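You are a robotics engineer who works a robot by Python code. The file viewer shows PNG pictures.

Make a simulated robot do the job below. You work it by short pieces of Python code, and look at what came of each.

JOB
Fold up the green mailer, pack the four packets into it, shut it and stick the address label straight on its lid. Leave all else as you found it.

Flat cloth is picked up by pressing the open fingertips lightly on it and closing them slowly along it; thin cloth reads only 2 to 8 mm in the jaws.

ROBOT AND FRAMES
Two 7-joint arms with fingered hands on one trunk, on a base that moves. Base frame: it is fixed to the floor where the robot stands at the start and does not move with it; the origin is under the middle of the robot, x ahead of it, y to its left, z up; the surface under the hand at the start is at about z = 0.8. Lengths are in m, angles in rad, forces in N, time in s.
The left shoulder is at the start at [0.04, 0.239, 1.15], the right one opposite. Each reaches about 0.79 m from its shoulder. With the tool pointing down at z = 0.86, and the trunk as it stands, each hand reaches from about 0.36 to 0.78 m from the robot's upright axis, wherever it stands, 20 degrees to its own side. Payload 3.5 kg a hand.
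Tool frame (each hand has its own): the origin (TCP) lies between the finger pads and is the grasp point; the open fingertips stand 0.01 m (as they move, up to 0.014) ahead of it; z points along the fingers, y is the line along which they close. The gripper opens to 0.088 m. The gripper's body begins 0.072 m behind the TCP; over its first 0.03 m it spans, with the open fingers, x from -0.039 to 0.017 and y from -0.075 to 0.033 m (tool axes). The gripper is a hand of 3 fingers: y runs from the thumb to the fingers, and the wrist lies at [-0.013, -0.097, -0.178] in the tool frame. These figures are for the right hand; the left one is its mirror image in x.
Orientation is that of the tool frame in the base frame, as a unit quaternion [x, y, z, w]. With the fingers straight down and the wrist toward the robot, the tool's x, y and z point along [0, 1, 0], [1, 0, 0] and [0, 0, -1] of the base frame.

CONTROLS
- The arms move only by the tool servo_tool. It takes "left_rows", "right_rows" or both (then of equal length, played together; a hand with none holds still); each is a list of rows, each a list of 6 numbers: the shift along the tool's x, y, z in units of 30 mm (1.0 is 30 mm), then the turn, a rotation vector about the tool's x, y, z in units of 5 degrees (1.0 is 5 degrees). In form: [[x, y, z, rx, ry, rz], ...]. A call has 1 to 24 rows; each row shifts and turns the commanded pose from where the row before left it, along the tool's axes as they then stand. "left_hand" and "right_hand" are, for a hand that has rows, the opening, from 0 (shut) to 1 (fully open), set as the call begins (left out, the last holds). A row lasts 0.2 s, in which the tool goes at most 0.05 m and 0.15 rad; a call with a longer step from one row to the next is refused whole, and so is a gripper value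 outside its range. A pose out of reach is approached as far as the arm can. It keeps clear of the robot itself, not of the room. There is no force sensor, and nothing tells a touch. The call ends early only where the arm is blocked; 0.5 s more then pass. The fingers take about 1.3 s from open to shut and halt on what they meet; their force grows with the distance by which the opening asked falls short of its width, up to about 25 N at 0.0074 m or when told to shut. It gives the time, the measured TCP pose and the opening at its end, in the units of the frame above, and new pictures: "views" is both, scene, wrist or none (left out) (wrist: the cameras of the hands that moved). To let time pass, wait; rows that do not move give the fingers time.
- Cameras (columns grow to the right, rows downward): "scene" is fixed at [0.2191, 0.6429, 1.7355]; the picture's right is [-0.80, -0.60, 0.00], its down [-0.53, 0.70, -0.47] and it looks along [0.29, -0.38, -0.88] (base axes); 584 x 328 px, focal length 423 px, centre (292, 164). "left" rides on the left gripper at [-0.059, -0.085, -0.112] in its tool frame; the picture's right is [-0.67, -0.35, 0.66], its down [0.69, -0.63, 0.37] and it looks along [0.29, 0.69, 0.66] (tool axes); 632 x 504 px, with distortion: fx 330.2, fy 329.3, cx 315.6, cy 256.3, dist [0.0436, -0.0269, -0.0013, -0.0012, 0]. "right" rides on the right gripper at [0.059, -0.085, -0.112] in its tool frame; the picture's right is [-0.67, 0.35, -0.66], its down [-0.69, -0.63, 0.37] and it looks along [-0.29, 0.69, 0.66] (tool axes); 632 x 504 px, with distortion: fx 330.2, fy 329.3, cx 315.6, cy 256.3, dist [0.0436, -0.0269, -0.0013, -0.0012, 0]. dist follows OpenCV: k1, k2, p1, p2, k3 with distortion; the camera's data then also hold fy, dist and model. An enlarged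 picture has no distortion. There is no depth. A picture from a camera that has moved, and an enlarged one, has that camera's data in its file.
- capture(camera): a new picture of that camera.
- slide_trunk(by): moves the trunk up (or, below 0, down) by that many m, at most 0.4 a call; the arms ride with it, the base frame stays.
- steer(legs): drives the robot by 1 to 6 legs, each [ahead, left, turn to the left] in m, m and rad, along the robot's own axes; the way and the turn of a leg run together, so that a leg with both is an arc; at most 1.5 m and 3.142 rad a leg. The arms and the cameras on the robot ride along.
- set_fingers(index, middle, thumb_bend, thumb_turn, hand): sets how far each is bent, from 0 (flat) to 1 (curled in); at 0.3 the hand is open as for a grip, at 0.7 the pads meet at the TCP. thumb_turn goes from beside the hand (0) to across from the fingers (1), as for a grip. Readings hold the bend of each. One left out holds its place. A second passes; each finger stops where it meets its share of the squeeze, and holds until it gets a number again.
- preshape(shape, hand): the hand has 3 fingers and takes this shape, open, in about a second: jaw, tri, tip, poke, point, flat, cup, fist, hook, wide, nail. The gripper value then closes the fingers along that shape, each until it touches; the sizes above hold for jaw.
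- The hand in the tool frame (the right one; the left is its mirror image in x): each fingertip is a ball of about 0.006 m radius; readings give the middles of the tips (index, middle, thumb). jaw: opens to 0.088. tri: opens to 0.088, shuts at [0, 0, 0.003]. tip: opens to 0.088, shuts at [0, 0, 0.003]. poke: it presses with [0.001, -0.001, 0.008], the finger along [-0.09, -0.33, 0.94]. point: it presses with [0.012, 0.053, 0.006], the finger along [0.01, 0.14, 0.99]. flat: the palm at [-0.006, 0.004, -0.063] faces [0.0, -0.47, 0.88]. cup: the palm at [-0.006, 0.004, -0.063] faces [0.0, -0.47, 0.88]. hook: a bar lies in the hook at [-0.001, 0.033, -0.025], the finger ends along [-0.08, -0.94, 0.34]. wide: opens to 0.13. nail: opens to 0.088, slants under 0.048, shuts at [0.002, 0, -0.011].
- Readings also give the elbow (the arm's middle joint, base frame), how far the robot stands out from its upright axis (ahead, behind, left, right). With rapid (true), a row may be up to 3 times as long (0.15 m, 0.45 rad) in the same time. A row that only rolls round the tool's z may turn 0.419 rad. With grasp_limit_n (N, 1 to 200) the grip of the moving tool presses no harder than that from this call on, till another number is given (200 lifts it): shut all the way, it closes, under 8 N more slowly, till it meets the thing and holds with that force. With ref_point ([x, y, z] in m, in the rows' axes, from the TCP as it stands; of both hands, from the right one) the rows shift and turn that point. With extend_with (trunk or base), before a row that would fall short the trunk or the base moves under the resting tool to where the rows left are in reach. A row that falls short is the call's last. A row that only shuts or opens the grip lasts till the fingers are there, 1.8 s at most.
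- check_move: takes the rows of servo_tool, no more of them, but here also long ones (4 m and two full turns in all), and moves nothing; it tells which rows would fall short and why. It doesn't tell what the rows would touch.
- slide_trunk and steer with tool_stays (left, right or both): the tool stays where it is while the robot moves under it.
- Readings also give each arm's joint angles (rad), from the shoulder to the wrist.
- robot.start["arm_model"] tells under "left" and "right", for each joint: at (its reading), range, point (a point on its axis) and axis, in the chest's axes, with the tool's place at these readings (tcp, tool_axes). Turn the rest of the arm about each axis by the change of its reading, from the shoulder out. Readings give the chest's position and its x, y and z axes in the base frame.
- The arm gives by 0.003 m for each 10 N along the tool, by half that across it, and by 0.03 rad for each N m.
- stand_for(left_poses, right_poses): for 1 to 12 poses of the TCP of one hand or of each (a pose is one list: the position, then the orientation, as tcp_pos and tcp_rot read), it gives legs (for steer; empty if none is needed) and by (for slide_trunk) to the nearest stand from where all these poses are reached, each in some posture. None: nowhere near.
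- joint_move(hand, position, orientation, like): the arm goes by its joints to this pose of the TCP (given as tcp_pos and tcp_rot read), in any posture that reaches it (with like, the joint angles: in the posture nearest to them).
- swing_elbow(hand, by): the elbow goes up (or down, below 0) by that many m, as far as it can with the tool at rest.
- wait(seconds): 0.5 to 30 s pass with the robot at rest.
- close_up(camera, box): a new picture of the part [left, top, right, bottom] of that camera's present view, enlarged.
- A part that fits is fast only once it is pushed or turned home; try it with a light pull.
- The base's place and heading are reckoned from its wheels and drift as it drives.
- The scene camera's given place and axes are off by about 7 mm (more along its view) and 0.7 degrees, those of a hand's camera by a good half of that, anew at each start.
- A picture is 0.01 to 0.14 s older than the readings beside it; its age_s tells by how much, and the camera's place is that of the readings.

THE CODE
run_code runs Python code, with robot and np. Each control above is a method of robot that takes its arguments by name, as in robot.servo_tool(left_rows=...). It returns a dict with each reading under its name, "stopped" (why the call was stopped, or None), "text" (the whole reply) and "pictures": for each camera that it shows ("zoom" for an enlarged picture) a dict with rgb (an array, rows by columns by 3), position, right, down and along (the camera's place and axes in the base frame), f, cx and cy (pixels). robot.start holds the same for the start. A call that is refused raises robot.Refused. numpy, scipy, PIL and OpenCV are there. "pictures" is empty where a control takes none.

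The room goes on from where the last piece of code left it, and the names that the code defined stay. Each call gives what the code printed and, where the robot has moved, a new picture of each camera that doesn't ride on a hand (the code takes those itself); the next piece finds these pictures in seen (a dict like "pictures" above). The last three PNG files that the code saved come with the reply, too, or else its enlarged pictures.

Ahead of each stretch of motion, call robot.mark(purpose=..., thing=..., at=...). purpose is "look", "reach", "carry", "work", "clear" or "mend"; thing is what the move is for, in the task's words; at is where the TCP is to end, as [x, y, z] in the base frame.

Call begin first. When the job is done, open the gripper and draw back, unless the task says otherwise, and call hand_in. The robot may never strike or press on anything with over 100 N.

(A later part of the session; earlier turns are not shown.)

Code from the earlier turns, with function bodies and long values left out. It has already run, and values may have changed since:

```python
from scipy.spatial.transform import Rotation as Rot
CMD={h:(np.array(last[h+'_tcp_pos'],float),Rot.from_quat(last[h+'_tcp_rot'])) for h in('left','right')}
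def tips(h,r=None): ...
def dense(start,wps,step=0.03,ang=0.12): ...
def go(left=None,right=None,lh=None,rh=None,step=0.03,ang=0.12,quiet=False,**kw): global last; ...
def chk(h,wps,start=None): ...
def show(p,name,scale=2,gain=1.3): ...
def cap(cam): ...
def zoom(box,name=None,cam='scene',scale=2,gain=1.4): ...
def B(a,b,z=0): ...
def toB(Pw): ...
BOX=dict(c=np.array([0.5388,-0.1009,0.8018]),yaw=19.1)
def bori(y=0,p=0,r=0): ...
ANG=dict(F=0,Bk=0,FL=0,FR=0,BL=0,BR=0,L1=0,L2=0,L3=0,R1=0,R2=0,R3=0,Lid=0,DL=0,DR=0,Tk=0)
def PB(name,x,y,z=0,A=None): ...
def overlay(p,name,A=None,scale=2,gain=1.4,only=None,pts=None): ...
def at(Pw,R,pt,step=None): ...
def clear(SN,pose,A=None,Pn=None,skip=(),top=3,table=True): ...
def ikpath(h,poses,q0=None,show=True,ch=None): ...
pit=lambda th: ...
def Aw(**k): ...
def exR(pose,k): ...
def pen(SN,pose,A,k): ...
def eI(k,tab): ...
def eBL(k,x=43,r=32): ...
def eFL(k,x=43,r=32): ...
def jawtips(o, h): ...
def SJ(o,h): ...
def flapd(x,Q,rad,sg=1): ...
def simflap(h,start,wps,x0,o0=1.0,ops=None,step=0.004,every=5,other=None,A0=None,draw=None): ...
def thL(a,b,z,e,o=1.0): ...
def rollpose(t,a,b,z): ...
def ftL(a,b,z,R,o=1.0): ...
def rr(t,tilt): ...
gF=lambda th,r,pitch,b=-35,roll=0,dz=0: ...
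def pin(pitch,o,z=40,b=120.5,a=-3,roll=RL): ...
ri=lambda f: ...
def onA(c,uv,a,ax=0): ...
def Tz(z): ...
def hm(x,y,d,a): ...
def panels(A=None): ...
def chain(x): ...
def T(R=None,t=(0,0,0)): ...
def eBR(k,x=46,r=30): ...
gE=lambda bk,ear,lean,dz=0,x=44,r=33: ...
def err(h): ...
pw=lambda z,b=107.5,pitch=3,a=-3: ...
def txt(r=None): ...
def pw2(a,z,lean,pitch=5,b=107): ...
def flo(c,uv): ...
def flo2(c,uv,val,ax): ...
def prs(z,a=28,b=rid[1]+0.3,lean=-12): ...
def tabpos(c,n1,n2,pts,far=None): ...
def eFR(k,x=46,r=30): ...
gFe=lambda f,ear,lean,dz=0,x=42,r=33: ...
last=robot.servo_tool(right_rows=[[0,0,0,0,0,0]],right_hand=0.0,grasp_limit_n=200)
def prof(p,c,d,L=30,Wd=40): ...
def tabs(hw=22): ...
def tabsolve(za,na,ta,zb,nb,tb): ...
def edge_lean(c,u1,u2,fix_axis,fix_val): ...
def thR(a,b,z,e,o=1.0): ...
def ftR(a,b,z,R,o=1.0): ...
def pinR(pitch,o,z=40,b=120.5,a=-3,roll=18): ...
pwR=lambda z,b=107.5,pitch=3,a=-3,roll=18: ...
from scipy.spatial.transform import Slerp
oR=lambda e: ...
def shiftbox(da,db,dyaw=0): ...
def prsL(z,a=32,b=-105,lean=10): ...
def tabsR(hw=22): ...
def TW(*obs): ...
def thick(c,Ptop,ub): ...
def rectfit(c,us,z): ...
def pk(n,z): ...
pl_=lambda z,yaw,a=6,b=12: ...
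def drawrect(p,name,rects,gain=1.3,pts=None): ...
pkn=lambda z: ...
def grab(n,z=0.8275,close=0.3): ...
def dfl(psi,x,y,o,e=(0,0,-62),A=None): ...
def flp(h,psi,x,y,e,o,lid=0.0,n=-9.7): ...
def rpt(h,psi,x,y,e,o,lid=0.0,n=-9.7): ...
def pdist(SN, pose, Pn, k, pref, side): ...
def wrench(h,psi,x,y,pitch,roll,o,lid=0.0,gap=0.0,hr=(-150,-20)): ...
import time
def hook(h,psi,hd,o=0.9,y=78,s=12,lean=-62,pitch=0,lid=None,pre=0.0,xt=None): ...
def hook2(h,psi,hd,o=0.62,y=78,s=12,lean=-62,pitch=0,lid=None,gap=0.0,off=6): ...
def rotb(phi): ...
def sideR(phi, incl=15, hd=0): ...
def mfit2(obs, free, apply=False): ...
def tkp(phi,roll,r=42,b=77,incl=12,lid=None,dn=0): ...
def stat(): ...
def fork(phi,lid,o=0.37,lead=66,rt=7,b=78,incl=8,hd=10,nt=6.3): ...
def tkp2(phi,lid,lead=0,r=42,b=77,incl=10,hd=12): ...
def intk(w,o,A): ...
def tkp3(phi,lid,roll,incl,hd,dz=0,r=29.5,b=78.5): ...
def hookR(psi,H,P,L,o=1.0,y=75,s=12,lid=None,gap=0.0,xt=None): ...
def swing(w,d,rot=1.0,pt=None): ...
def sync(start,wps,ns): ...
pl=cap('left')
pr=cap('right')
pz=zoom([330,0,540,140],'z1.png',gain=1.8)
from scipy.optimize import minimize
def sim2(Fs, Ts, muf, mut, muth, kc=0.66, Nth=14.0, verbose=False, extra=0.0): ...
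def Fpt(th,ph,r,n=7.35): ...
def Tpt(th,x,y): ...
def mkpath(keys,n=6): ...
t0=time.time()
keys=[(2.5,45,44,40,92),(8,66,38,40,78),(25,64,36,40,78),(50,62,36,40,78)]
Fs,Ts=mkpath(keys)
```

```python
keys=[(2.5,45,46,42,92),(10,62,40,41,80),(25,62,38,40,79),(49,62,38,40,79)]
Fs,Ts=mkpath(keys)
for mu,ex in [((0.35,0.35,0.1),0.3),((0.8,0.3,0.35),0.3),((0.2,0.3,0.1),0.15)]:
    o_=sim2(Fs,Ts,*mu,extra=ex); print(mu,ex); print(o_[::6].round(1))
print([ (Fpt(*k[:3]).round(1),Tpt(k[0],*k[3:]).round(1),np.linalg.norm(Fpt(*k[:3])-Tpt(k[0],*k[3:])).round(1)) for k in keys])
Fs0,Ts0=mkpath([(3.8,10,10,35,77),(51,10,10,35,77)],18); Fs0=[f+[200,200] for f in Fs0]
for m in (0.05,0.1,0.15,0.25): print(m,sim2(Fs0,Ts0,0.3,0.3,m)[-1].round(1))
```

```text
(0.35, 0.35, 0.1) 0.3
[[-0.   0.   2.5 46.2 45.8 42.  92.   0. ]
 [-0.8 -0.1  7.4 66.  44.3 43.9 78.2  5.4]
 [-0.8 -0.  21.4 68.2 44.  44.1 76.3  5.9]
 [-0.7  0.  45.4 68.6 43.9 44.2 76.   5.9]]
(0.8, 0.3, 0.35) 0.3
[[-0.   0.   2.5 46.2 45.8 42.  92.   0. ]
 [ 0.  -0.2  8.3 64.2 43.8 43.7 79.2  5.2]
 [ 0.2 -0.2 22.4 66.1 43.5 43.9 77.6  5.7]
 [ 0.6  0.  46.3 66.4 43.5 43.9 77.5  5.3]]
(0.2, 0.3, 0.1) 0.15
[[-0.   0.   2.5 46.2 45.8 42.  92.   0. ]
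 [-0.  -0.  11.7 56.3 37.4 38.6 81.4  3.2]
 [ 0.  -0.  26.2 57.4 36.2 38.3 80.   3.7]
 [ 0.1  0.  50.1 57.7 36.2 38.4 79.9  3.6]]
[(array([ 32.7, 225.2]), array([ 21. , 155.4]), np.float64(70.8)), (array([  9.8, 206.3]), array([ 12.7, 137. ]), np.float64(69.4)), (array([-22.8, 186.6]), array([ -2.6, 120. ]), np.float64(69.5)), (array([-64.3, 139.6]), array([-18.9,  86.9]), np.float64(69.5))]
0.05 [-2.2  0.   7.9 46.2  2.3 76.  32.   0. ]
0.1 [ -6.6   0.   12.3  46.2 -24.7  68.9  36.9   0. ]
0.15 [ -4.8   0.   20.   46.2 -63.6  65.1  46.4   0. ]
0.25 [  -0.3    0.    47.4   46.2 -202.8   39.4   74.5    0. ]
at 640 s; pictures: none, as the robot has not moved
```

```python
oS=0.78
def Bv(v): return B(*(np.array(v,float)*1000))-B(0,0,0)
def shoe(h,T_,F_,hd=0,o=oS,anchor='F'):
    # T_,F_ in box mm with the LEFT convention (b>0); thumb toward T_, forefinger at F_
    sg=np.array([1,1 if h=='left' else -1,1]); J=jawtips(o,h); u=J[0]-J[2]; D=np.linalg.norm(u); u=u/D
    v=Bv((np.array(F_,float)-T_)*sg); v/=np.linalg.norm(v); zd=Bv(np.array([np.sin(np.radians(hd)),-np.cos(np.radians(hd)),0])*sg)
    R=Rot.align_vectors([v,zd],[u,[0,0,1]],weights=[1e6,1])[0]
    return at(B(*(np.array(F_)*sg)),R,J[0])[:2] if anchor=='F' else at(B(*(np.array(T_)*sg)),R,J[2])[:2]
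def flapT(psi,x,y,lid,n=-9.7): return PB('DL',x,-y,n,Aw(DL=psi,Lid=lid))
def tuckF(phi,r,lid,b=76,n=-8.7): return PB('Tk',r,b,n,Aw(Tk=phi,Lid=lid))
Fend=tuckF(46.5,49,4,n=-11.5); Tend=flapT(97,43,85,4); dv=Fend-Tend; print(Fend.round(),Tend.round(),np.linalg.norm(dv),np.linalg.norm(jawtips(oS,'left')[0]-jawtips(oS,'left')[2]))
def shoeT(h,psi,hd,x=47,y=85,n=-9.7):
    T_=flapT(psi,x,y,4,n); return shoe(h,T_,T_+Rot.from_euler('z',hd*0.5,degrees=True).apply(dv),hd,anchor='T')
M2=[(54,30,49,85,-16),(56,28,48,85,-9.7),(68,20,46,85,-9.7),(82,10,44,85,-9.7),(97,0,43,85,-9.7)]
for h,fl in (('left','DL'),('right','DR')):
    SN=SJ(oS,h)
    for v in M2:
        w=shoeT(h,*v); A=Aw(DL=v[0],DR=v[0]); print(h[0],v[0],toB(w[0]+w[1].apply(jawtips(oS,h))).round().tolist(),clear(SN,w,A,top=3))
K4=[(4,46.5,49,43,85),(11.5,63,44,42,74),(26.5,63,42,41,73),(39,63,42,41,73),(51,63,42,41,73)]
def shoeK(h,lid,phi,r,x,y,psi=97): return shoe(h,flapT(psi,x,y,lid),tuckF(phi,r,lid))
for h,fl in (('left','DL'),('right','DR')):
    SN=SJ(oS,h)
    for v in K4:
        w=shoeK(h,*v); A=Aw(DL=97,DR=97,Lid=v[0],Tk=v[1]); M=panels(A)[fl][0]; tp=toB(w[0]+w[1].apply(jawtips(oS,h)))
        print(h[0],v[0],'thumb',((tp[2]-M[:3,3])@M[:3,:3]).round(),tp[2].round(),clear(SN,w,A,skip=[('th2',fl),('idx3','Tk')],top=3))
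    ikpath(h,[shoeT(h,*M2[0]),shoeT(h,*M2[-1])]+[(shoeK(h,*v)[0]+np.array([0.045,0.015,0]),shoeK(h,*v)[1]) for v in K4[::2]])
```

```text
[ 32.  76. 230.] [ 20. 105. 148.] 87.11914899389814 0.08092234838411451
l 54 [[52.0, 119.0, 225.0], [65.0, 126.0, 222.0], [33.0, 142.0, 149.0]] [(5.8, 'th2', 'DL'), (23.9, 'idx3', 'Tk'), (35.7, 'idx3', 'Lid')]
l 56 [[47.0, 112.0, 224.0], [61.0, 118.0, 222.0], [29.0, 135.0, 149.0]] [(-0.5, 'th2', 'DL'), (16.3, 'idx3', 'Tk'), (31.8, 'mid3', 'Lid')]
l 68 [[41.0, 102.0, 224.0], [55.0, 106.0, 222.0], [25.0, 127.0, 149.0]] [(-0.5, 'th2', 'DL'), (6.3, 'idx3', 'Tk'), (28.0, 'mid3', 'Lid')]
l 82 [[35.0, 91.0, 224.0], [50.0, 92.0, 221.0], [21.0, 116.0, 149.0]] [(-0.4, 'th2', 'DL'), (0.2, 'idx3', 'Tk'), (28.4, 'mid3', 'Lid')]
l 97 [[31.0, 78.0, 224.0], [46.0, 77.0, 220.0], [20.0, 105.0, 148.0]] [(-2.4, 'idx3', 'Tk'), (-0.4, 'th2', 'DL'), (29.5, 'mid3', 'Lid')]
r 54 [[52.0, -119.0, 225.0], [65.0, -126.0, 222.0], [33.0, -142.0, 149.0]] [(5.8, 'th2', 'DR'), (23.9, 'idx3', 'Tk'), (35.7, 'idx3', 'Lid')]
r 56 [[47.0, -112.0, 224.0], [61.0, -118.0, 222.0], [29.0, -135.0, 149.0]] [(-0.5, 'th2', 'DR'), (16.3, 'idx3', 'Tk'), (31.8, 'mid3', 'Lid')]
r 68 [[41.0, -102.0, 224.0], [55.0, -106.0, 222.0], [25.0, -127.0, 149.0]] [(-0.5, 'th2', 'DR'), (6.3, 'idx3', 'Tk'), (28.0, 'mid3', 'Lid')]
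r 82 [[35.0, -91.0, 224.0], [50.0, -92.0, 221.0], [21.0, -116.0, 149.0]] [(-0.4, 'th2', 'DR'), (0.2, 'idx3', 'Tk'), (28.4, 'mid3', 'Lid')]
r 97 [[31.0, -78.0, 224.0], [46.0, -77.0, 220.0], [20.0, -105.0, 148.0]] [(-2.4, 'idx3', 'Tk'), (-0.4, 'th2', 'DR'), (29.5, 'mid3', 'Lid')]
l 4 thumb [ 42. -89.  -8.] [ 20. 104. 152.] [(7.0, 'mid3', 'Tk'), (13.6, 'th1', 'DL'), (33.3, 'mid3', 'Lid')]
l 11.5 thumb [ 42. -76.  -9.] [ 12. 104. 133.] [(4.2, 'mid3', 'Tk'), (14.3, 'th1', 'DL'), (26.5, 'mid3', 'Lid')]
l 26.5 thumb [ 41. -75.  -9.] [ -2. 104. 116.] [(4.0, 'mid3', 'Tk'), (14.2, 'th1', 'DL'), (24.6, 'mid3', 'Lid')]
l 39 thumb [ 41. -75.  -9.] [-11. 104. 100.] [(4.0, 'mid3', 'Tk'), (14.2, 'th1', 'DL'), (24.6, 'mid3', 'Lid')]
l 51 thumb [ 41. -75.  -9.] [-17. 104.  82.] [(4.0, 'mid3', 'Tk'), (7.9, 'th2', 'L2'), (9.4, 'th2', 'L3')]
  q [ 0.35  0.41 -0.48  2.04  1.13 -0.17 -0.39] e 0.000 m 0.48 elb [0.15 0.34 0.87]
  q [ 1.13  0.84 -1.36  1.73  0.72  0.73  0.33] e 0.000 m 0.79 elb [0.31 0.39 1.05]
  q [ 1.22  0.82 -1.41  1.54  0.61  0.84  0.46] e 0.000 m 0.97 elb [0.32 0.38 1.07]
  q [ 1.1   0.8  -1.36  1.59  0.36  0.89  0.08] e 0.000 m 0.92 elb [0.31 0.38 1.04]
  q [ 1.01  0.76 -1.34  1.58  0.11  0.92 -0.25] e 0.000 m 0.93 elb [0.3  0.38 1.01]
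r 4 thumb [42. 89. -8.] [  20. -104.  152.] [(7.0, 'mid3', 'Tk'), (13.6, 'th1', 'DR'), (33.3, 'mid3', 'Lid')]
r 11.5 thumb [42. 76. -9.] [  12. -104.  133.] [(4.2, 'mid3', 'Tk'), (14.3, 'th1', 'DR'), (26.5, 'mid3', 'Lid')]
r 26.5 thumb [41. 75. -9.] [  -2. -104.  116.] [(4.0, 'mid3', 'Tk'), (14.2, 'th1', 'DR'), (24.6, 'mid3', 'Lid')]
r 39 thumb [41. 75. -9.] [ -11. -104.  100.] [(4.0, 'mid3', 'Tk'), (14.2, 'th1', 'DR'), (24.6, 'mid3', 'Lid')]
r 51 thumb [41. 75. -9.] [ -17. -104.   82.] [(4.0, 'mid3', 'Tk'), (7.8, 'th2', 'R2'), (9.3, 'th2', 'R3')]
  q [ 0.39  0.6   0.21  1.47  2.71 -1.41 -0.86] e 0.000 m 0.15 elb [ 0.16 -0.41  0.91]
  q [ 0.7   0.35  0.44  1.11  2.86 -2.31 -0.18] e 0.021 m 0.00 elb [ 0.25 -0.33  0.92]
  q [ 0.9   0.35  0.49  0.83  2.86 -2.48 -0.18] e 0.000 m 0.00 elb [ 0.3  -0.32  0.96]
  q [ 0.72  0.28  0.49  0.98  2.86 -2.56 -0.59] e 0.062 m 0.00 elb [ 0.26 -0.31  0.92]
  q [ 0.52  0.46  0.1   1.    2.86 -2.27 -1.43] e 0.126 m 0.00 elb [ 0.2  -0.36  0.9 ]
at 640 s; pictures: none, as the robot has not moved
```

```python
oS=0.85
def shoe(h,T_,F_,hd=0,o=None,anchor='F',el=0):
    o=o or oS; sg=np.array([1,1 if h=='left' else -1,1]); J=jawtips(o,h); u=J[0]-J[2]; u=u/np.linalg.norm(u)
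    v=Bv((np.array(F_,float)-T_)*sg); v/=np.linalg.norm(v); z0=Bv(np.array([0,-1,0])*sg)
    R=Rot.align_vectors([v,z0],[u,[0,0,1]],weights=[1e6,1])[0]; R=Rot.from_rotvec(v*np.radians(hd)*sg[1])*R
    return at(B(*(np.array(F_)*sg)),R,J[0])[:2] if anchor=='F' else at(B(*(np.array(T_)*sg)),R,J[2])[:2]
def shoeK(h,lid,phi,r,x,y,psi=97,hd=0,b=76): return shoe(h,flapT(psi,x,y,lid),tuckF(phi,r,lid,b),hd)
K4=[(4,46.5,49,43,85),(11.5,63,44,42,74),(26.5,63,42,41,73),(39,63,42,41,73),(51,63,42,41,73)]
sv=(BOX['c'].copy(),BOX['yaw'])
print(np.round(last['right_joint angles'],2))
for (cx,cy,yw) in [(0.50,-0.12,2),(0.50,-0.06,0)]:
    BOX['c'][:2]=[cx,cy]; BOX['yaw']=yw
    for hd in (25,45):
        print(cx,cy,hd); ws=[shoeK('right',*v,hd=hd) for v in K4[::2]]; ikpath('right',ws)
        A=Aw(DL=97,DR=97,Lid=51,Tk=63); print('  ',clear(SJ(oS,'right'),ws[-1],A,skip=[('th2','DR'),('idx3','Tk')],top=4))
BOX['c']=sv[0].copy(); BOX['yaw']=sv[1]
```

```text
[ 0.08  0.45  0.21  1.74  2.25 -1.28 -1.68]
0.5 -0.12 25
  q [ 0.44  0.53  0.13  1.51  2.6  -1.32 -0.95] e 0.000 m 0.26 elb [ 0.18 -0.38  0.9 ]
  q [ 0.39  0.31  0.31  1.43  2.78 -1.78 -1.28] e 0.000 m 0.09 elb [ 0.16 -0.33  0.87]
  q [ 0.34  0.22  0.32  1.28  2.86 -2.08 -1.64] e 0.058 m 0.00 elb [ 0.15 -0.31  0.86]
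   [(-17.0, 'cam', 'table'), (3.8, 'th2', 'R2'), (4.4, 'idx2', 'Tk'), (5.2, 'th2', 'R3')]
0.5 -0.12 45
  q [ 0.28  0.4   0.19  1.78  2.28 -0.97 -1.13] e 0.000 m 0.58 elb [ 0.13 -0.36  0.87]
  q [ 0.26  0.13  0.38  1.59  2.66 -1.55 -1.59] e 0.000 m 0.20 elb [ 0.12 -0.29  0.85]
  q [ 0.43 -0.16  0.82  1.26  2.86 -2.45 -1.48] e 0.063 m 0.00 elb [ 0.16 -0.21  0.86]
   [(-23.2, 'wrist', 'table'), (1.9, 'idx2', 'Tk'), (2.6, 'th1', 'R2'), (3.1, 'th1', 'R1')]
0.5 -0.06 25
  q [ 0.42  0.44  0.05  1.65  2.42 -1.13 -0.98] e 0.000 m 0.44 elb [ 0.18 -0.36  0.89]
  q [ 0.34  0.22  0.21  1.57  2.62 -1.57 -1.39] e 0.000 m 0.25 elb [ 0.15 -0.31  0.86]
  q [ 0.36  0.14  0.29  1.37  2.86 -2.06 -1.67] e 0.000 m 0.01 elb [ 0.15 -0.28  0.86]
   [(-17.0, 'cam', 'table'), (3.8, 'th2', 'R2'), (4.4, 'idx2', 'Tk'), (5.2, 'th2', 'R3')]
0.5 -0.06 45
  q [ 0.27  0.31  0.07  1.89  2.06 -0.79 -1.12] e 0.000 m 0.63 elb [ 0.13 -0.33  0.86]
  q [ 0.21  0.04  0.25  1.69  2.53 -1.37 -1.72] e 0.000 m 0.33 elb [ 0.1  -0.26  0.84]
  q [ 0.39 -0.19  0.64  1.36  2.86 -2.29 -1.68] e 0.000 m 0.00 elb [ 0.15 -0.19  0.86]
   [(-47.0, 'wrist', 'table'), (1.9, 'idx2', 'Tk'), (2.6, 'th1', 'R2'), (3.1, 'th1', 'R1')]
at 640 s; pictures: none, as the robot has not moved
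```

```python
SNr=SJ(1.0,'right'); SNl=SJ(oS,'left')
wp=(B(-5,-107.5,44),bori(90,12,-28)); c0=CMD['right']
print(toB(c0[0]).round(),[clear(SNr,p,top=1)[0] for p in dense(c0[:2],[wp],0.01,0.08)],clear(SJ(0.12,'right'),wp,top=4))
cl=CMD['left']; l1=(cl[0]+Bv((0.004,0.024,0.008)),cl[1])
sv=(BOX['c'].copy(),BOX['yaw']); rel=(toB(wp[0]),Rot.from_euler('z',-BOX['yaw'],degrees=True)*wp[1])
BOX['c'][:2]=[0.495,-0.082]; BOX['yaw']=-1.0
wcar=(B(*rel[0]),Rot.from_euler('z',BOX['yaw'],degrees=True)*rel[1])
dv=tuckF(46.5,49,4,n=-11.5)-flapT(97,43,85,4)
def shoeT(h,psi,hd,x=47,y=85,n=-9.7):
    T_=flapT(psi,x,y,4,n); return shoe(h,T_,T_+dv,hd,anchor='T')
lpre=shoeT('left',50,28,50,85,-30)
print(clear(SNl,lpre,top=2))
BOX['c']=sv[0].copy(); BOX['yaw']=sv[1]
print([clear(SNl,p,top=1)[0] for p in dense(cl[:2],[l1,lpre],0.012,0.08)])
print(chk('left',[l1,lpre])['stopped'],chk('right',[wp,wcar])['stopped'])
```

```text
[   1. -118.   58.] [(23.2, 'idx1', 'R2'), (22.9, 'idx1', 'R2'), (22.6, 'idx1', 'R2'), (22.5, 'idx1', 'R2'), (22.5, 'idx1', 'R2'), (22.6, 'idx1', 'R2'), (22.9, 'idx1', 'R2'), (23.4, 'idx1', 'R2')] [(-0.8, 'th2', 'R1'), (0.4, 'mid3', 'R3'), (1.0, 'th2', 'FR'), (5.1, 'th2', 'BR')]
[(23.0, 'th2', 'DL'), (34.8, 'idx3', 'Tk')]
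[(5.8, 'idx3', 'Lid'), (11.1, 'idx3', 'DL'), (17.9, 'idx3', 'DL'), (25.5, 'idx3', 'DL'), (33.2, 'idx3', 'DL'), (40.7, 'idx3', 'DL'), (48.4, 'idx3', 'DL'), (56.9, 'idx3', 'Lid'), (65.4, 'idx3', 'Lid'), (74.7, 'idx3', 'Lid'), (84.3, 'idx3', 'Lid'), (94.2, 'idx3', 'Lid')]
every row is in reach
left fingertips at the last pose, as now bent (base frame): [[0.553, 0.049, 1.019], [0.565, 0.055, 1.019], [0.545, 0.069, 0.966]]
every row is in reach
right fingertips at the last pose, as now bent (base frame): [[0.486, -0.139, 0.852], [0.5, -0.14, 0.858], [0.489, -0.237, 0.835]]
None None
at 643 s; pictures: scene
```

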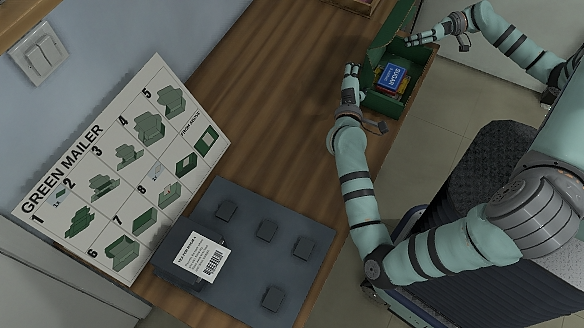

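```python
robot.mark(purpose='mend',thing="green mailer",at=[float(v) for v in wcar[0]])
sl=Slerp([0,1],Rot.concatenate([l1[1],lpre[1]])); lm=(l1[0]+(lpre[0]-l1[0])*0.35,sl(0.35))
go(left=[l1,lm],right=[wp],step=0.02,ang=0.12,quiet=True)
go(left=[lpre],right=[wp],lh=oS*88/130,rh=0.0,step=0.012,ang=0.1,grasp_limit_n=18,quiet=True)
print(last['right_gripper_width'])
if last['right_gripper_width']>0.014: go(right=[wp],quiet=True); print(last['right_gripper_width'])
go(right=[(wcar[0]+np.array([0,0,0.001]),wcar[1])],step=0.012)
BOX['c'][:2]=[0.495,-0.082]; BOX['yaw']=-1.0
pz=zoom([290,10,500,135],gain=1.8); overlay(pz,'z2.png',gain=1.8)
pl=cap('left'); overlay(pl,'l.png')
pr=cap('right'); overlay(pr,'r.png')
```

```text
0.0394
0.0052
right tcp [ 0.4887 -0.1898  0.8472] err mm [ 0.6 -0.4  0.4] ang [0.3 0.2 0.2] w 0.0051 bend [0.7, 0.69, 0.65, 1.0]
at 651 s; pictures: scene, z2.png, l.png, r.png
```

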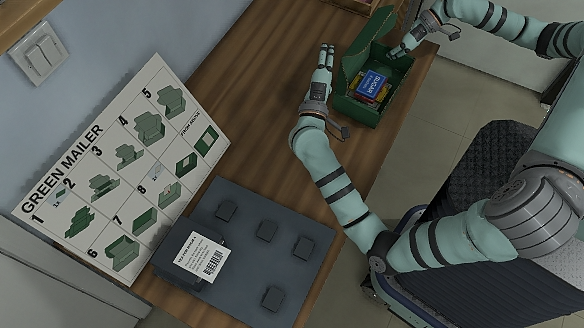

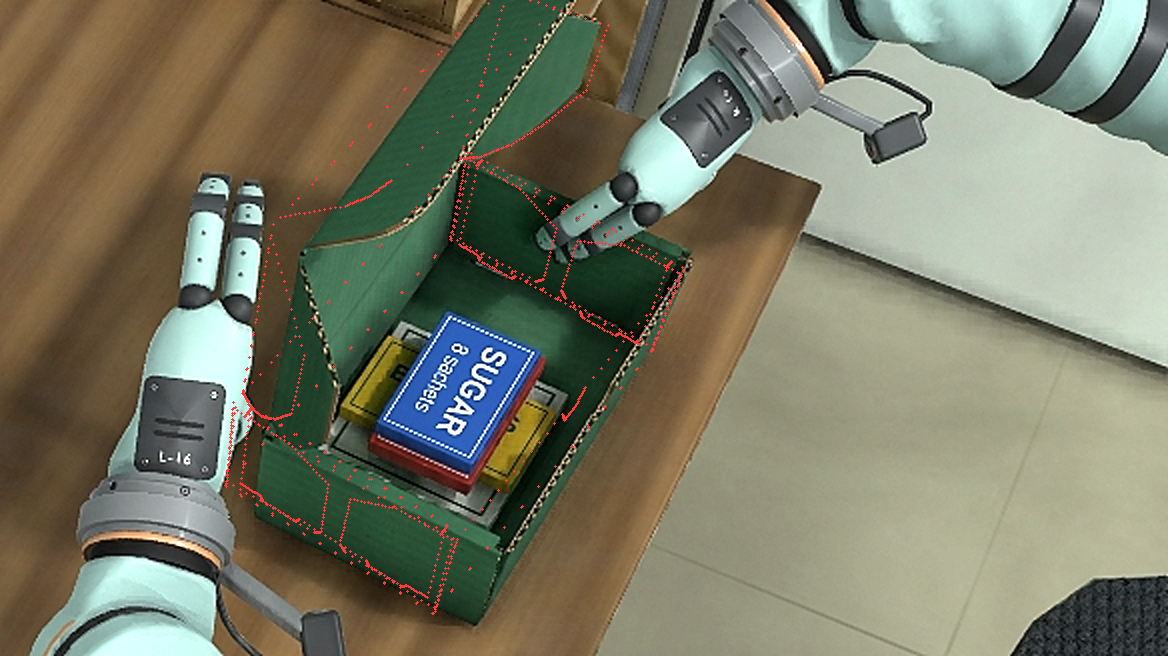

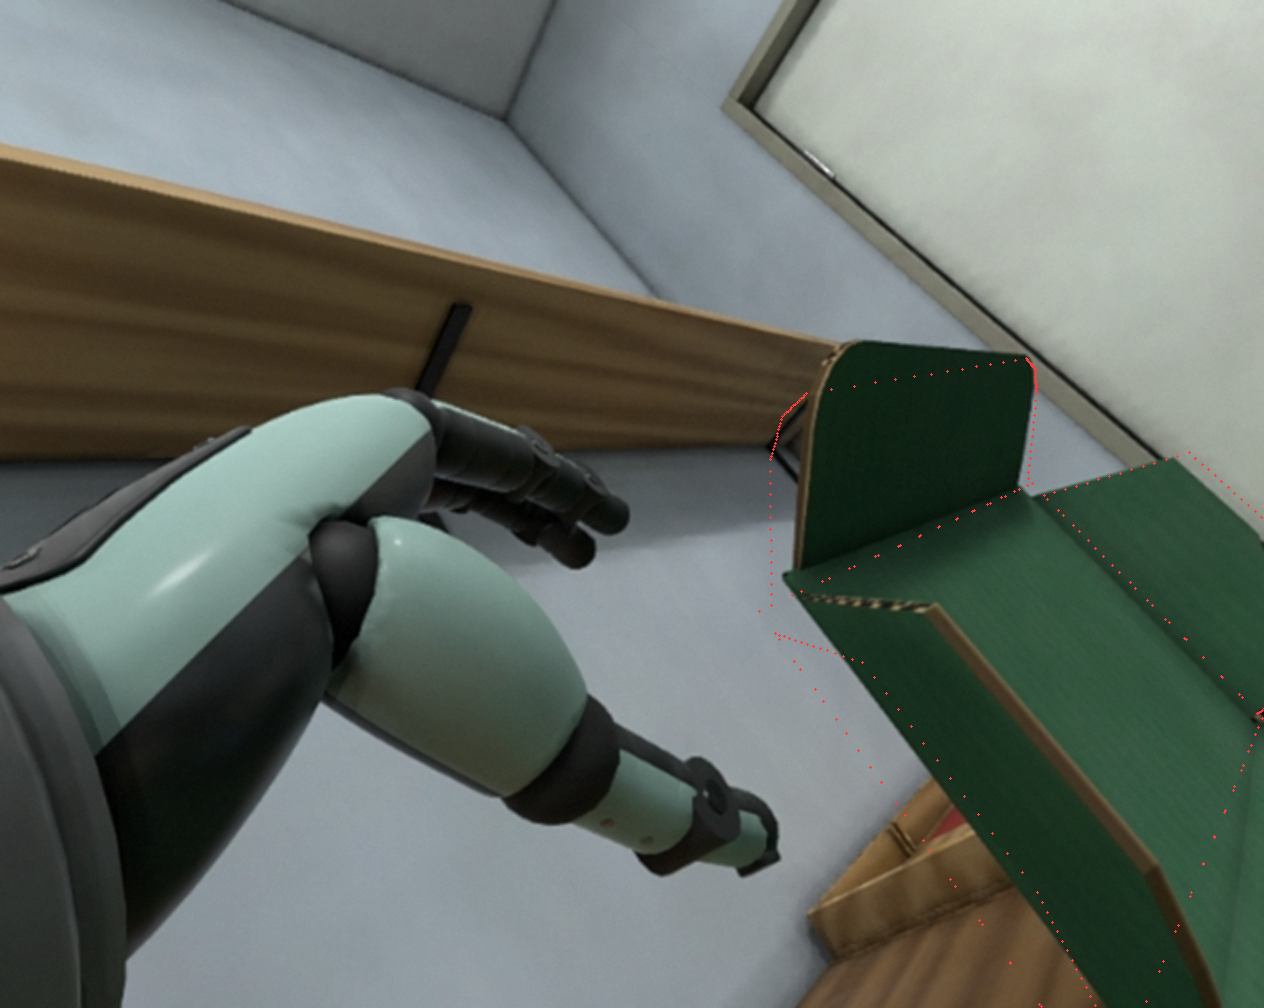

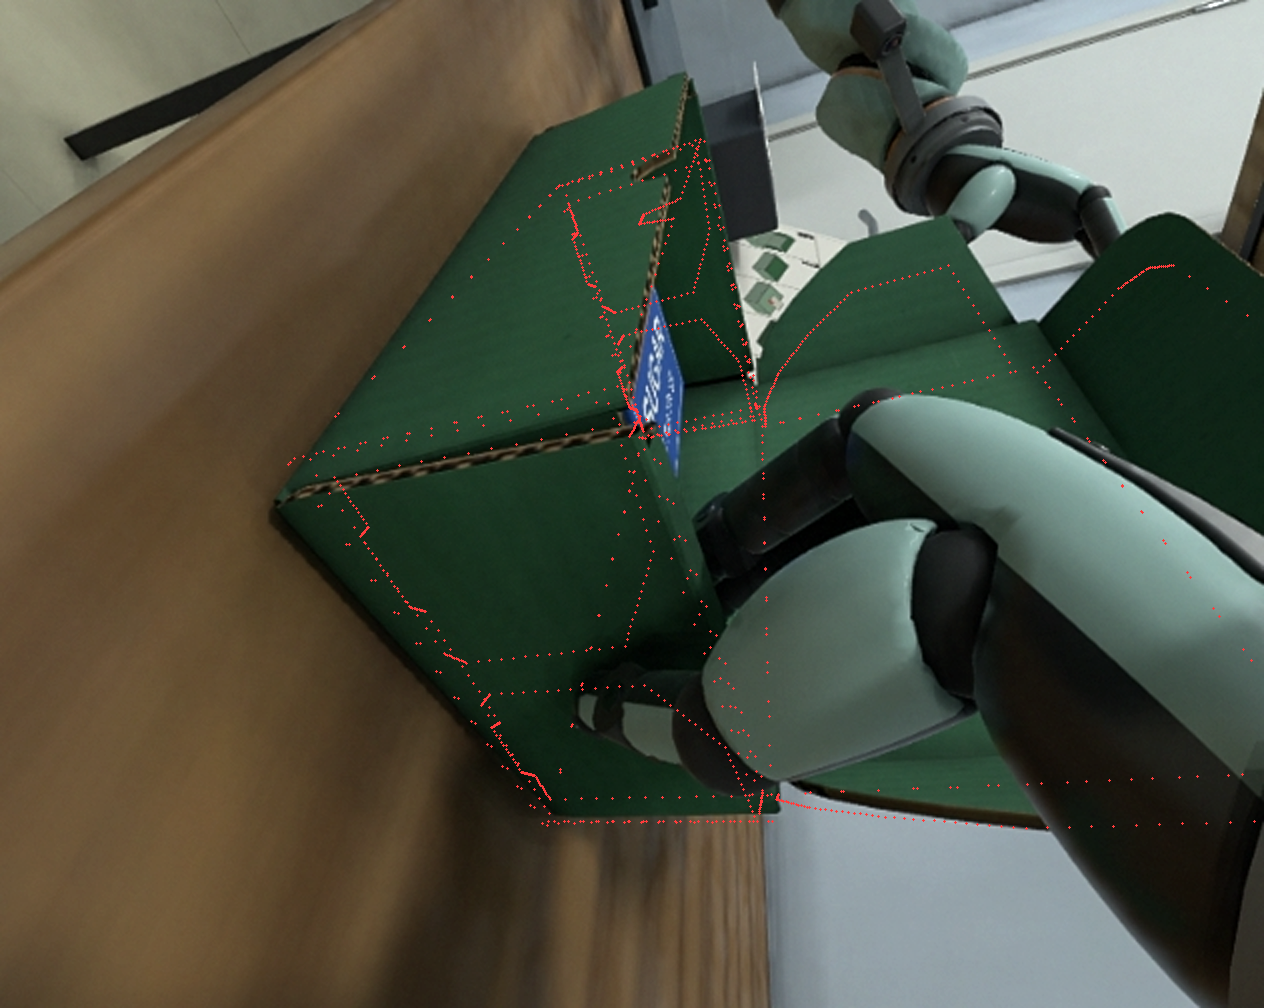

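```python
Wf=mfit2([(pl,'Lid',(123.5,100.5,-1),(786,574)),(pl,'DL',(55,-97,0),(935,604)),(pl,'DL',(55,-53.6,0),(1160,864)),(pl,'DR',(55,97,0),(1174,457)),(pl,'Tk',((58,-70,0),(58,70,0)),(940,348)),
 (pr,'DL',(55,-97,0),(947,215)),(pr,'Lid',(123.5,100.5,0),(1035,320)),(pr,'F',(63.7,-108.3,-1.3),(688,74)),(pr,'R1',(66.2,65,-2.7),(778,813)),
 (pz,'F',(63.7,108.3,-1.3),(689,261)),(pz,'F',(63.7,-108.3,-1.3),(507,552)),(pz,'L1',(0,65,-1.35),(476,626)),(pz,'L1',(0,-65,-1.35),(255,516)),(pz,'Lid',(123.5,100.5,-1.3),(303,250)),(pz,'DL',(55,-97,-1.3),(340,388)),(pz,'DR',(55,97,-1.3),(601,21))],['x','y','yaw','Lid','DL','DR','Tk','roll'],apply=True)
print(BOX); overlay(pz,'z2.png',gain=1.8)
c0=CMD['right']; print(toB(c0[0]).round(1))
SR=[(53,96,15,-45,0,76),(62,95,21,-44,0,77),(73,93,28,-42,0,78),(85,91,35,-40,0,78),(98,90,42,-38,0,78)]
rpre=hookR(53,96,15,-45,gap=6,y=76,lid=4)[0]
EX=[(c0[0]+np.array([0,0,0.002]),c0[1],0.001),(B(-12,-112,66),bori(90,12,-30),0.016),(B(-18,-120,88),bori(92,12,-34),0.022)]
EX2=[(B(-12,-185,118),bori(94,13,-40)),(B(20,-207,130),bori(96,15,-44)),rpre]
print([clear(SJ(0.35,'right'),p,top=1)[0] for p in dense(c0[:2],[w[:2] for w in EX],0.008,0.08)])
print([clear(SJ(1.0,'right'),p,top=1)[0] for p in dense(EX[-1][:2],EX2,0.012,0.08)])
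lpre2=shoeT('left',53,28,49,85,-17)
print([clear(SNl,p,top=1)[0] for p in dense(CMD['left'][:2],[lpre2],0.012,0.08)])
```

```text
{'x': -10.6, 'y': -1.1, 'yaw': 6.1, 'Lid': 3.6, 'DL': 49.6, 'DR': 52.4, 'Tk': 45.7, 'roll': 0.0} res mm 2.2
{'c': array([ 0.4844, -0.0831,  0.8018]), 'yaw': 5.142945279096784}
[  -5.9 -106.2   45. ]
[(7.6, 'th2', 'R1'), (9.2, 'mid3', 'R3'), (7.7, 'mid3', 'R3'), (6.8, 'mid3', 'R3'), (5.8, 'idx3', 'R3'), (6.7, 'idx3', 'R3'), (9.5, 'idx3', 'R2'), (13.3, 'idx3', 'R2')]
[(33.5, 'idx3', 'R2'), (32.9, 'idx3', 'R2'), (35.9, 'idx3', 'R2'), (28.9, 'mid3', 'DR'), (23.3, 'mid3', 'DR'), (21.3, 'mid3', 'DR'), (15.0, 'mid3', 'DR'), (11.6, 'mid3', 'DR'), (11.9, 'mid3', 'DR'), (16.6, 'mid3', 'DR'), (11.4, 'idx3', 'DR'), (8.0, 'idx3', 'DR'), (5.1, 'idx2', 'DR')]
[(25.2, 'th2', 'DL'), (18.0, 'th2', 'DL'), (10.8, 'th2', 'DL'), (3.6, 'th2', 'DL')]
at 651 s; pictures: z2.png
```

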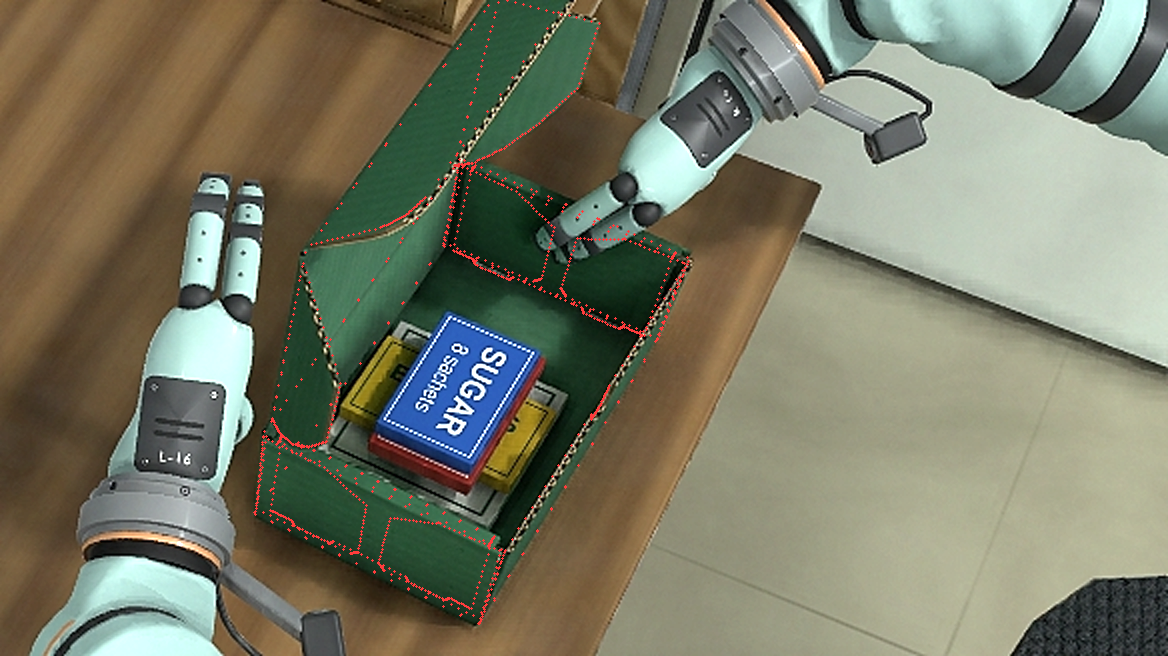

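```python
robot.mark(purpose='reach',thing="green mailer's lid flaps",at=[float(v) for v in rpre[0]])
go(right=EX,rh=0.35,grasp_limit_n=200,quiet=True)
lpre2=shoeT('left',50,28,49,85,-19)
go(right=EX2,left=[lpre2+(0.008,)],rh=1.0,step=0.024)
print(toB(tips('left')).round(1),toB(tips('right')).round(1))
pz=zoom([290,10,500,135],gain=1.8); overlay(pz,'z2.png',gain=1.8)
pl=cap('left'); overlay(pl,'l.png')
pr=cap('right'); overlay(pr,'r.png')
```

```text
left tcp [0.5203 0.0563 0.9938] err mm [ 2.8 -0.1  1.1] ang [-0.1 -0.   0.1] w 0.0734 bend [0.36, 0.36, 0.37, 0.98]
right tcp [ 0.5497 -0.2731  0.9338] err mm [ 2.5 -1.6 -0.2] ang [ 0.1  0.4 -0. ] w 0.0797 bend [0.31, 0.3, 0.36, 0.97]
[[ 54.3 118.3 231.8]
 [ 66.7 124.5 229.9]
 [ 40.5 146.7 149.7]] [[  41.1 -146.   140. ]
 [  52.1 -146.8  148.8]
 [  53.2 -242.8  118.6]]
at 660 s; pictures: scene, z2.png, l.png, r.png
```

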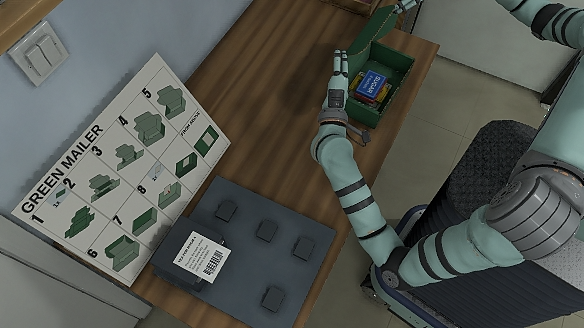

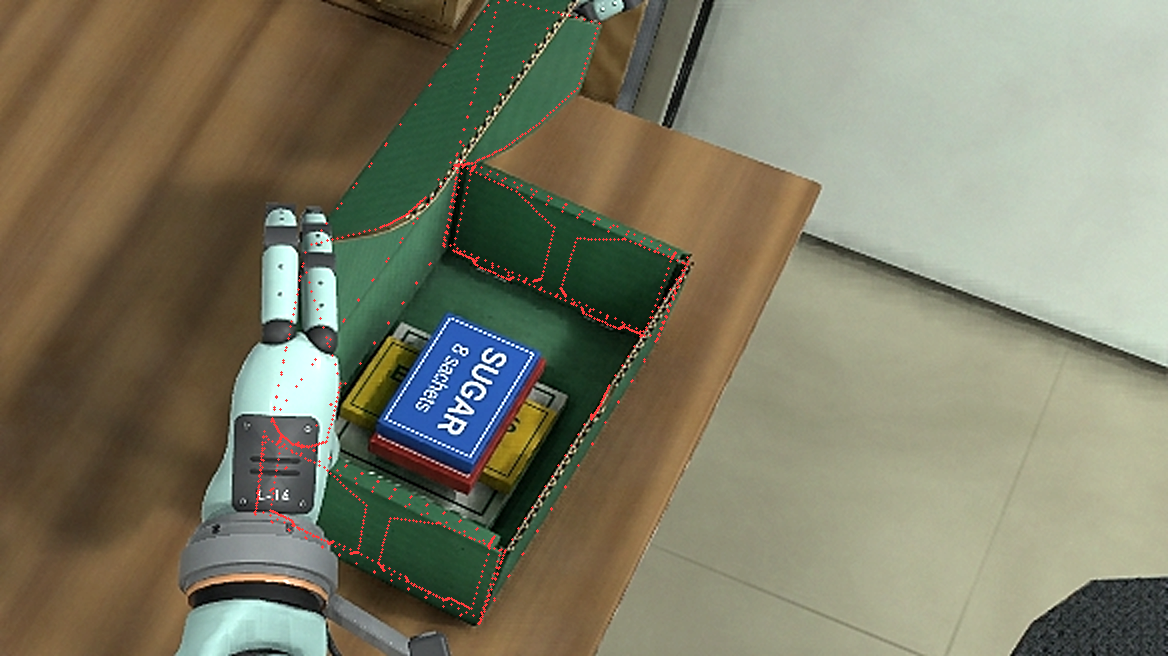

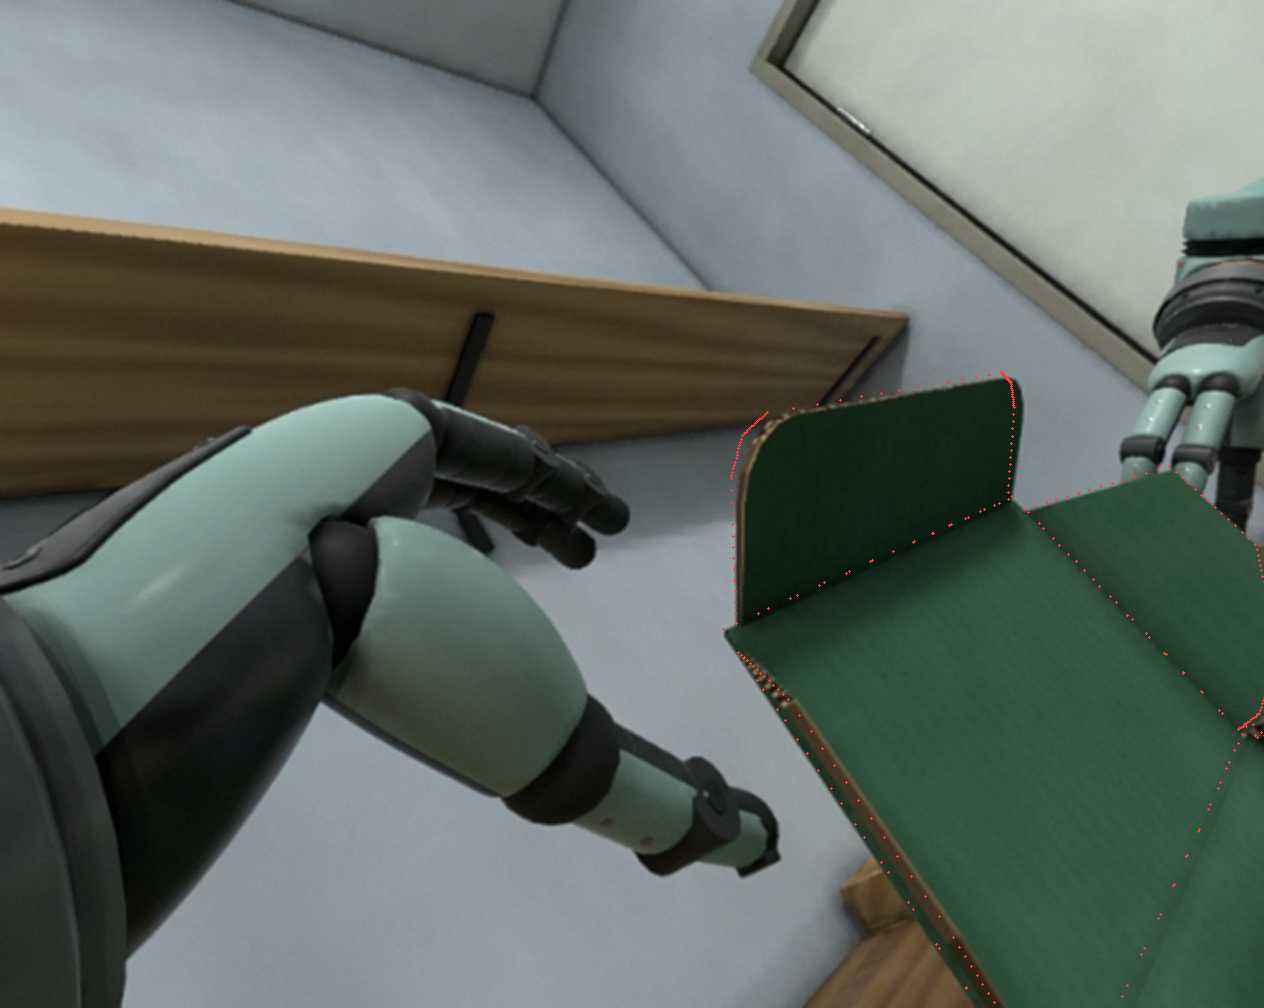

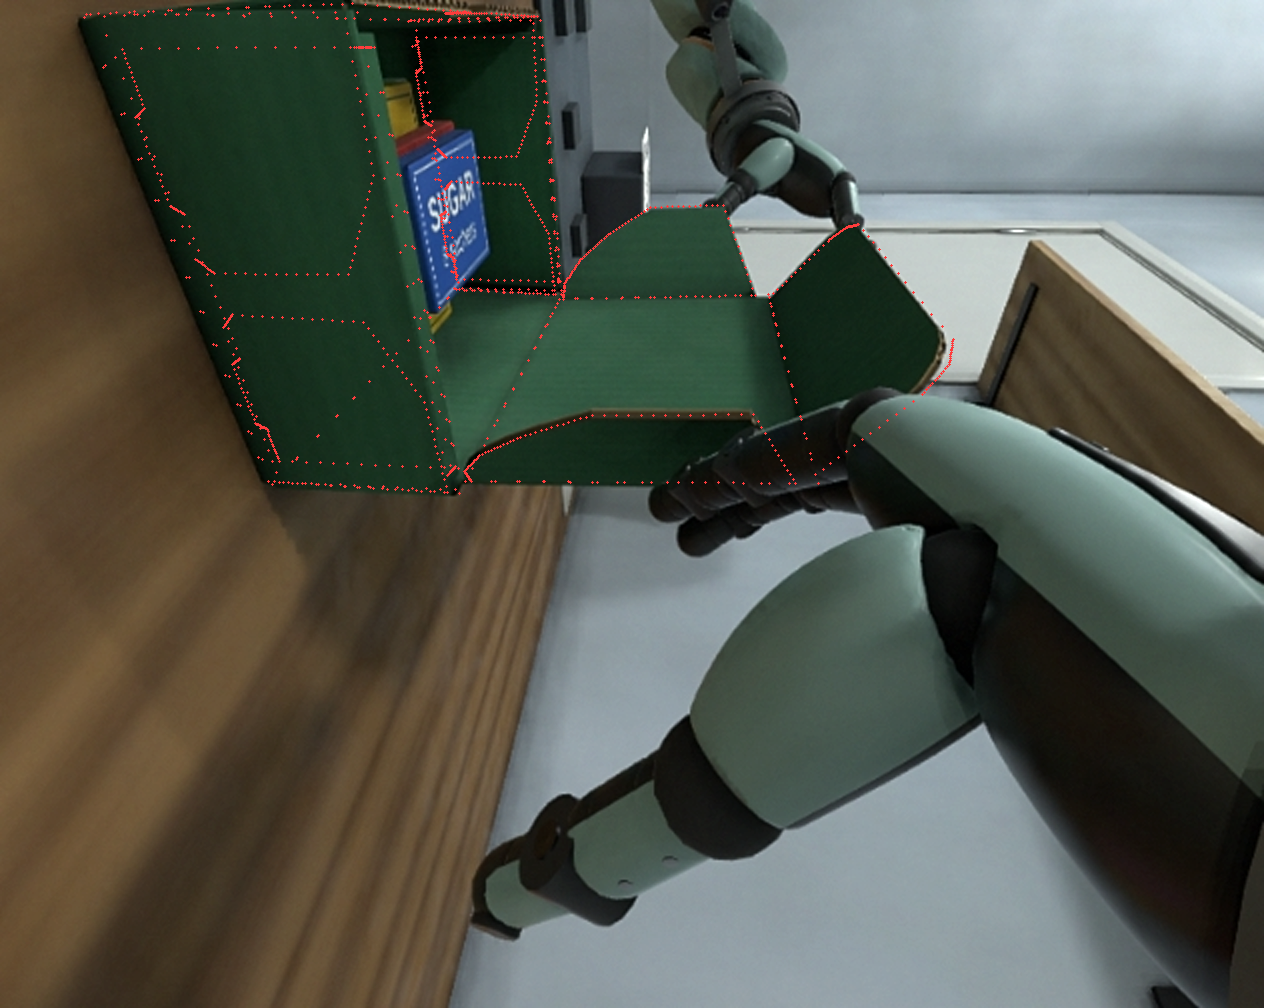

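```python
ML=[(51,28,49,85,-10.5),(61,24,49,85,-10),(73,17,48,85,-9.7),(85,9,47,85,-9.7),(98,0,46,85,-9.7)]
fw=Bv((-0.002,0,0))
PL=[(shoeT('left',*v)[0]+fw,shoeT('left',*v)[1]) for v in ML]
PR=[(hookR(p,H,P,L,gap=g,y=y,lid=4)[0][0]+fw*(1+i*0.4),bori(H,P,L)) for i,(p,H,P,L,g,y) in enumerate(SR)]
for v,w in zip(ML,PL): print(toB(w[0]+w[1].apply(jawtips(oS,'left'))).round().tolist(),clear(SNl,w,Aw(DL=v[0]),skip=[('th2','DL')],top=2))
ns=[2,2,2,3,3]
robot.mark(purpose='work',thing="green mailer's lid flaps",at=[float(v) for v in PL[-1][0]])
go(left=sync(CMD['left'],PL,ns),right=sync(CMD['right'],PR,ns),step=0.045,ang=0.149)
print(toB(tips('left')).round(1),toB(tips('right')).round(1))
A=Aw(DL=95,DR=95,Lid=5)
pz=zoom([290,10,500,135],gain=1.8); overlay(pz,'z2.png',A,gain=1.8)
pl=cap('left'); overlay(pl,'l.png',A)
pr=cap('right'); overlay(pr,'r.png',A)
```

```text
[[43.0, 111.0, 230.0], [57.0, 116.0, 229.0], [30.0, 139.0, 149.0]] [(8.3, 'th1', 'DL'), (15.2, 'idx3', 'Tk')]
[[36.0, 104.0, 230.0], [50.0, 109.0, 229.0], [24.0, 133.0, 149.0]] [(8.3, 'idx3', 'Tk'), (10.0, 'th1', 'DL')]
[[31.0, 95.0, 230.0], [46.0, 98.0, 228.0], [18.0, 124.0, 149.0]] [(1.1, 'idx3', 'Tk'), (12.1, 'th1', 'DL')]
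[[28.0, 85.0, 229.0], [43.0, 86.0, 227.0], [16.0, 114.0, 148.0]] [(-1.9, 'idx3', 'Tk'), (14.6, 'th1', 'DL')]
[[27.0, 75.0, 229.0], [42.0, 74.0, 226.0], [15.0, 104.0, 148.0]] [(-2.6, 'idx3', 'Tk'), (15.0, 'th1', 'DL')]
left tcp [0.5006 0.0101 0.9904] err mm [ 0.9 -0.9 -0.9] ang [ 0.1 -0.3  0.3] w 0.0739 bend [0.36, 0.36, 0.36, 0.98]
right tcp [ 0.5171 -0.2233  0.9143] err mm [1.6 1.  0.9] ang [ 0.2  0.1 -0.2] w 0.0807 bend [0.3, 0.3, 0.36, 0.97]
[[ 29.   74.3 228.7]
 [ 42.4  74.4 224.6]
 [ 14.9 102.8 147.2]] [[  17.  -103.   142.4]
 [  29.5 -107.1  148.2]
 [  20.1 -179.3   78.7]]
at 669 s; pictures: scene, z2.png, l.png, r.png
```

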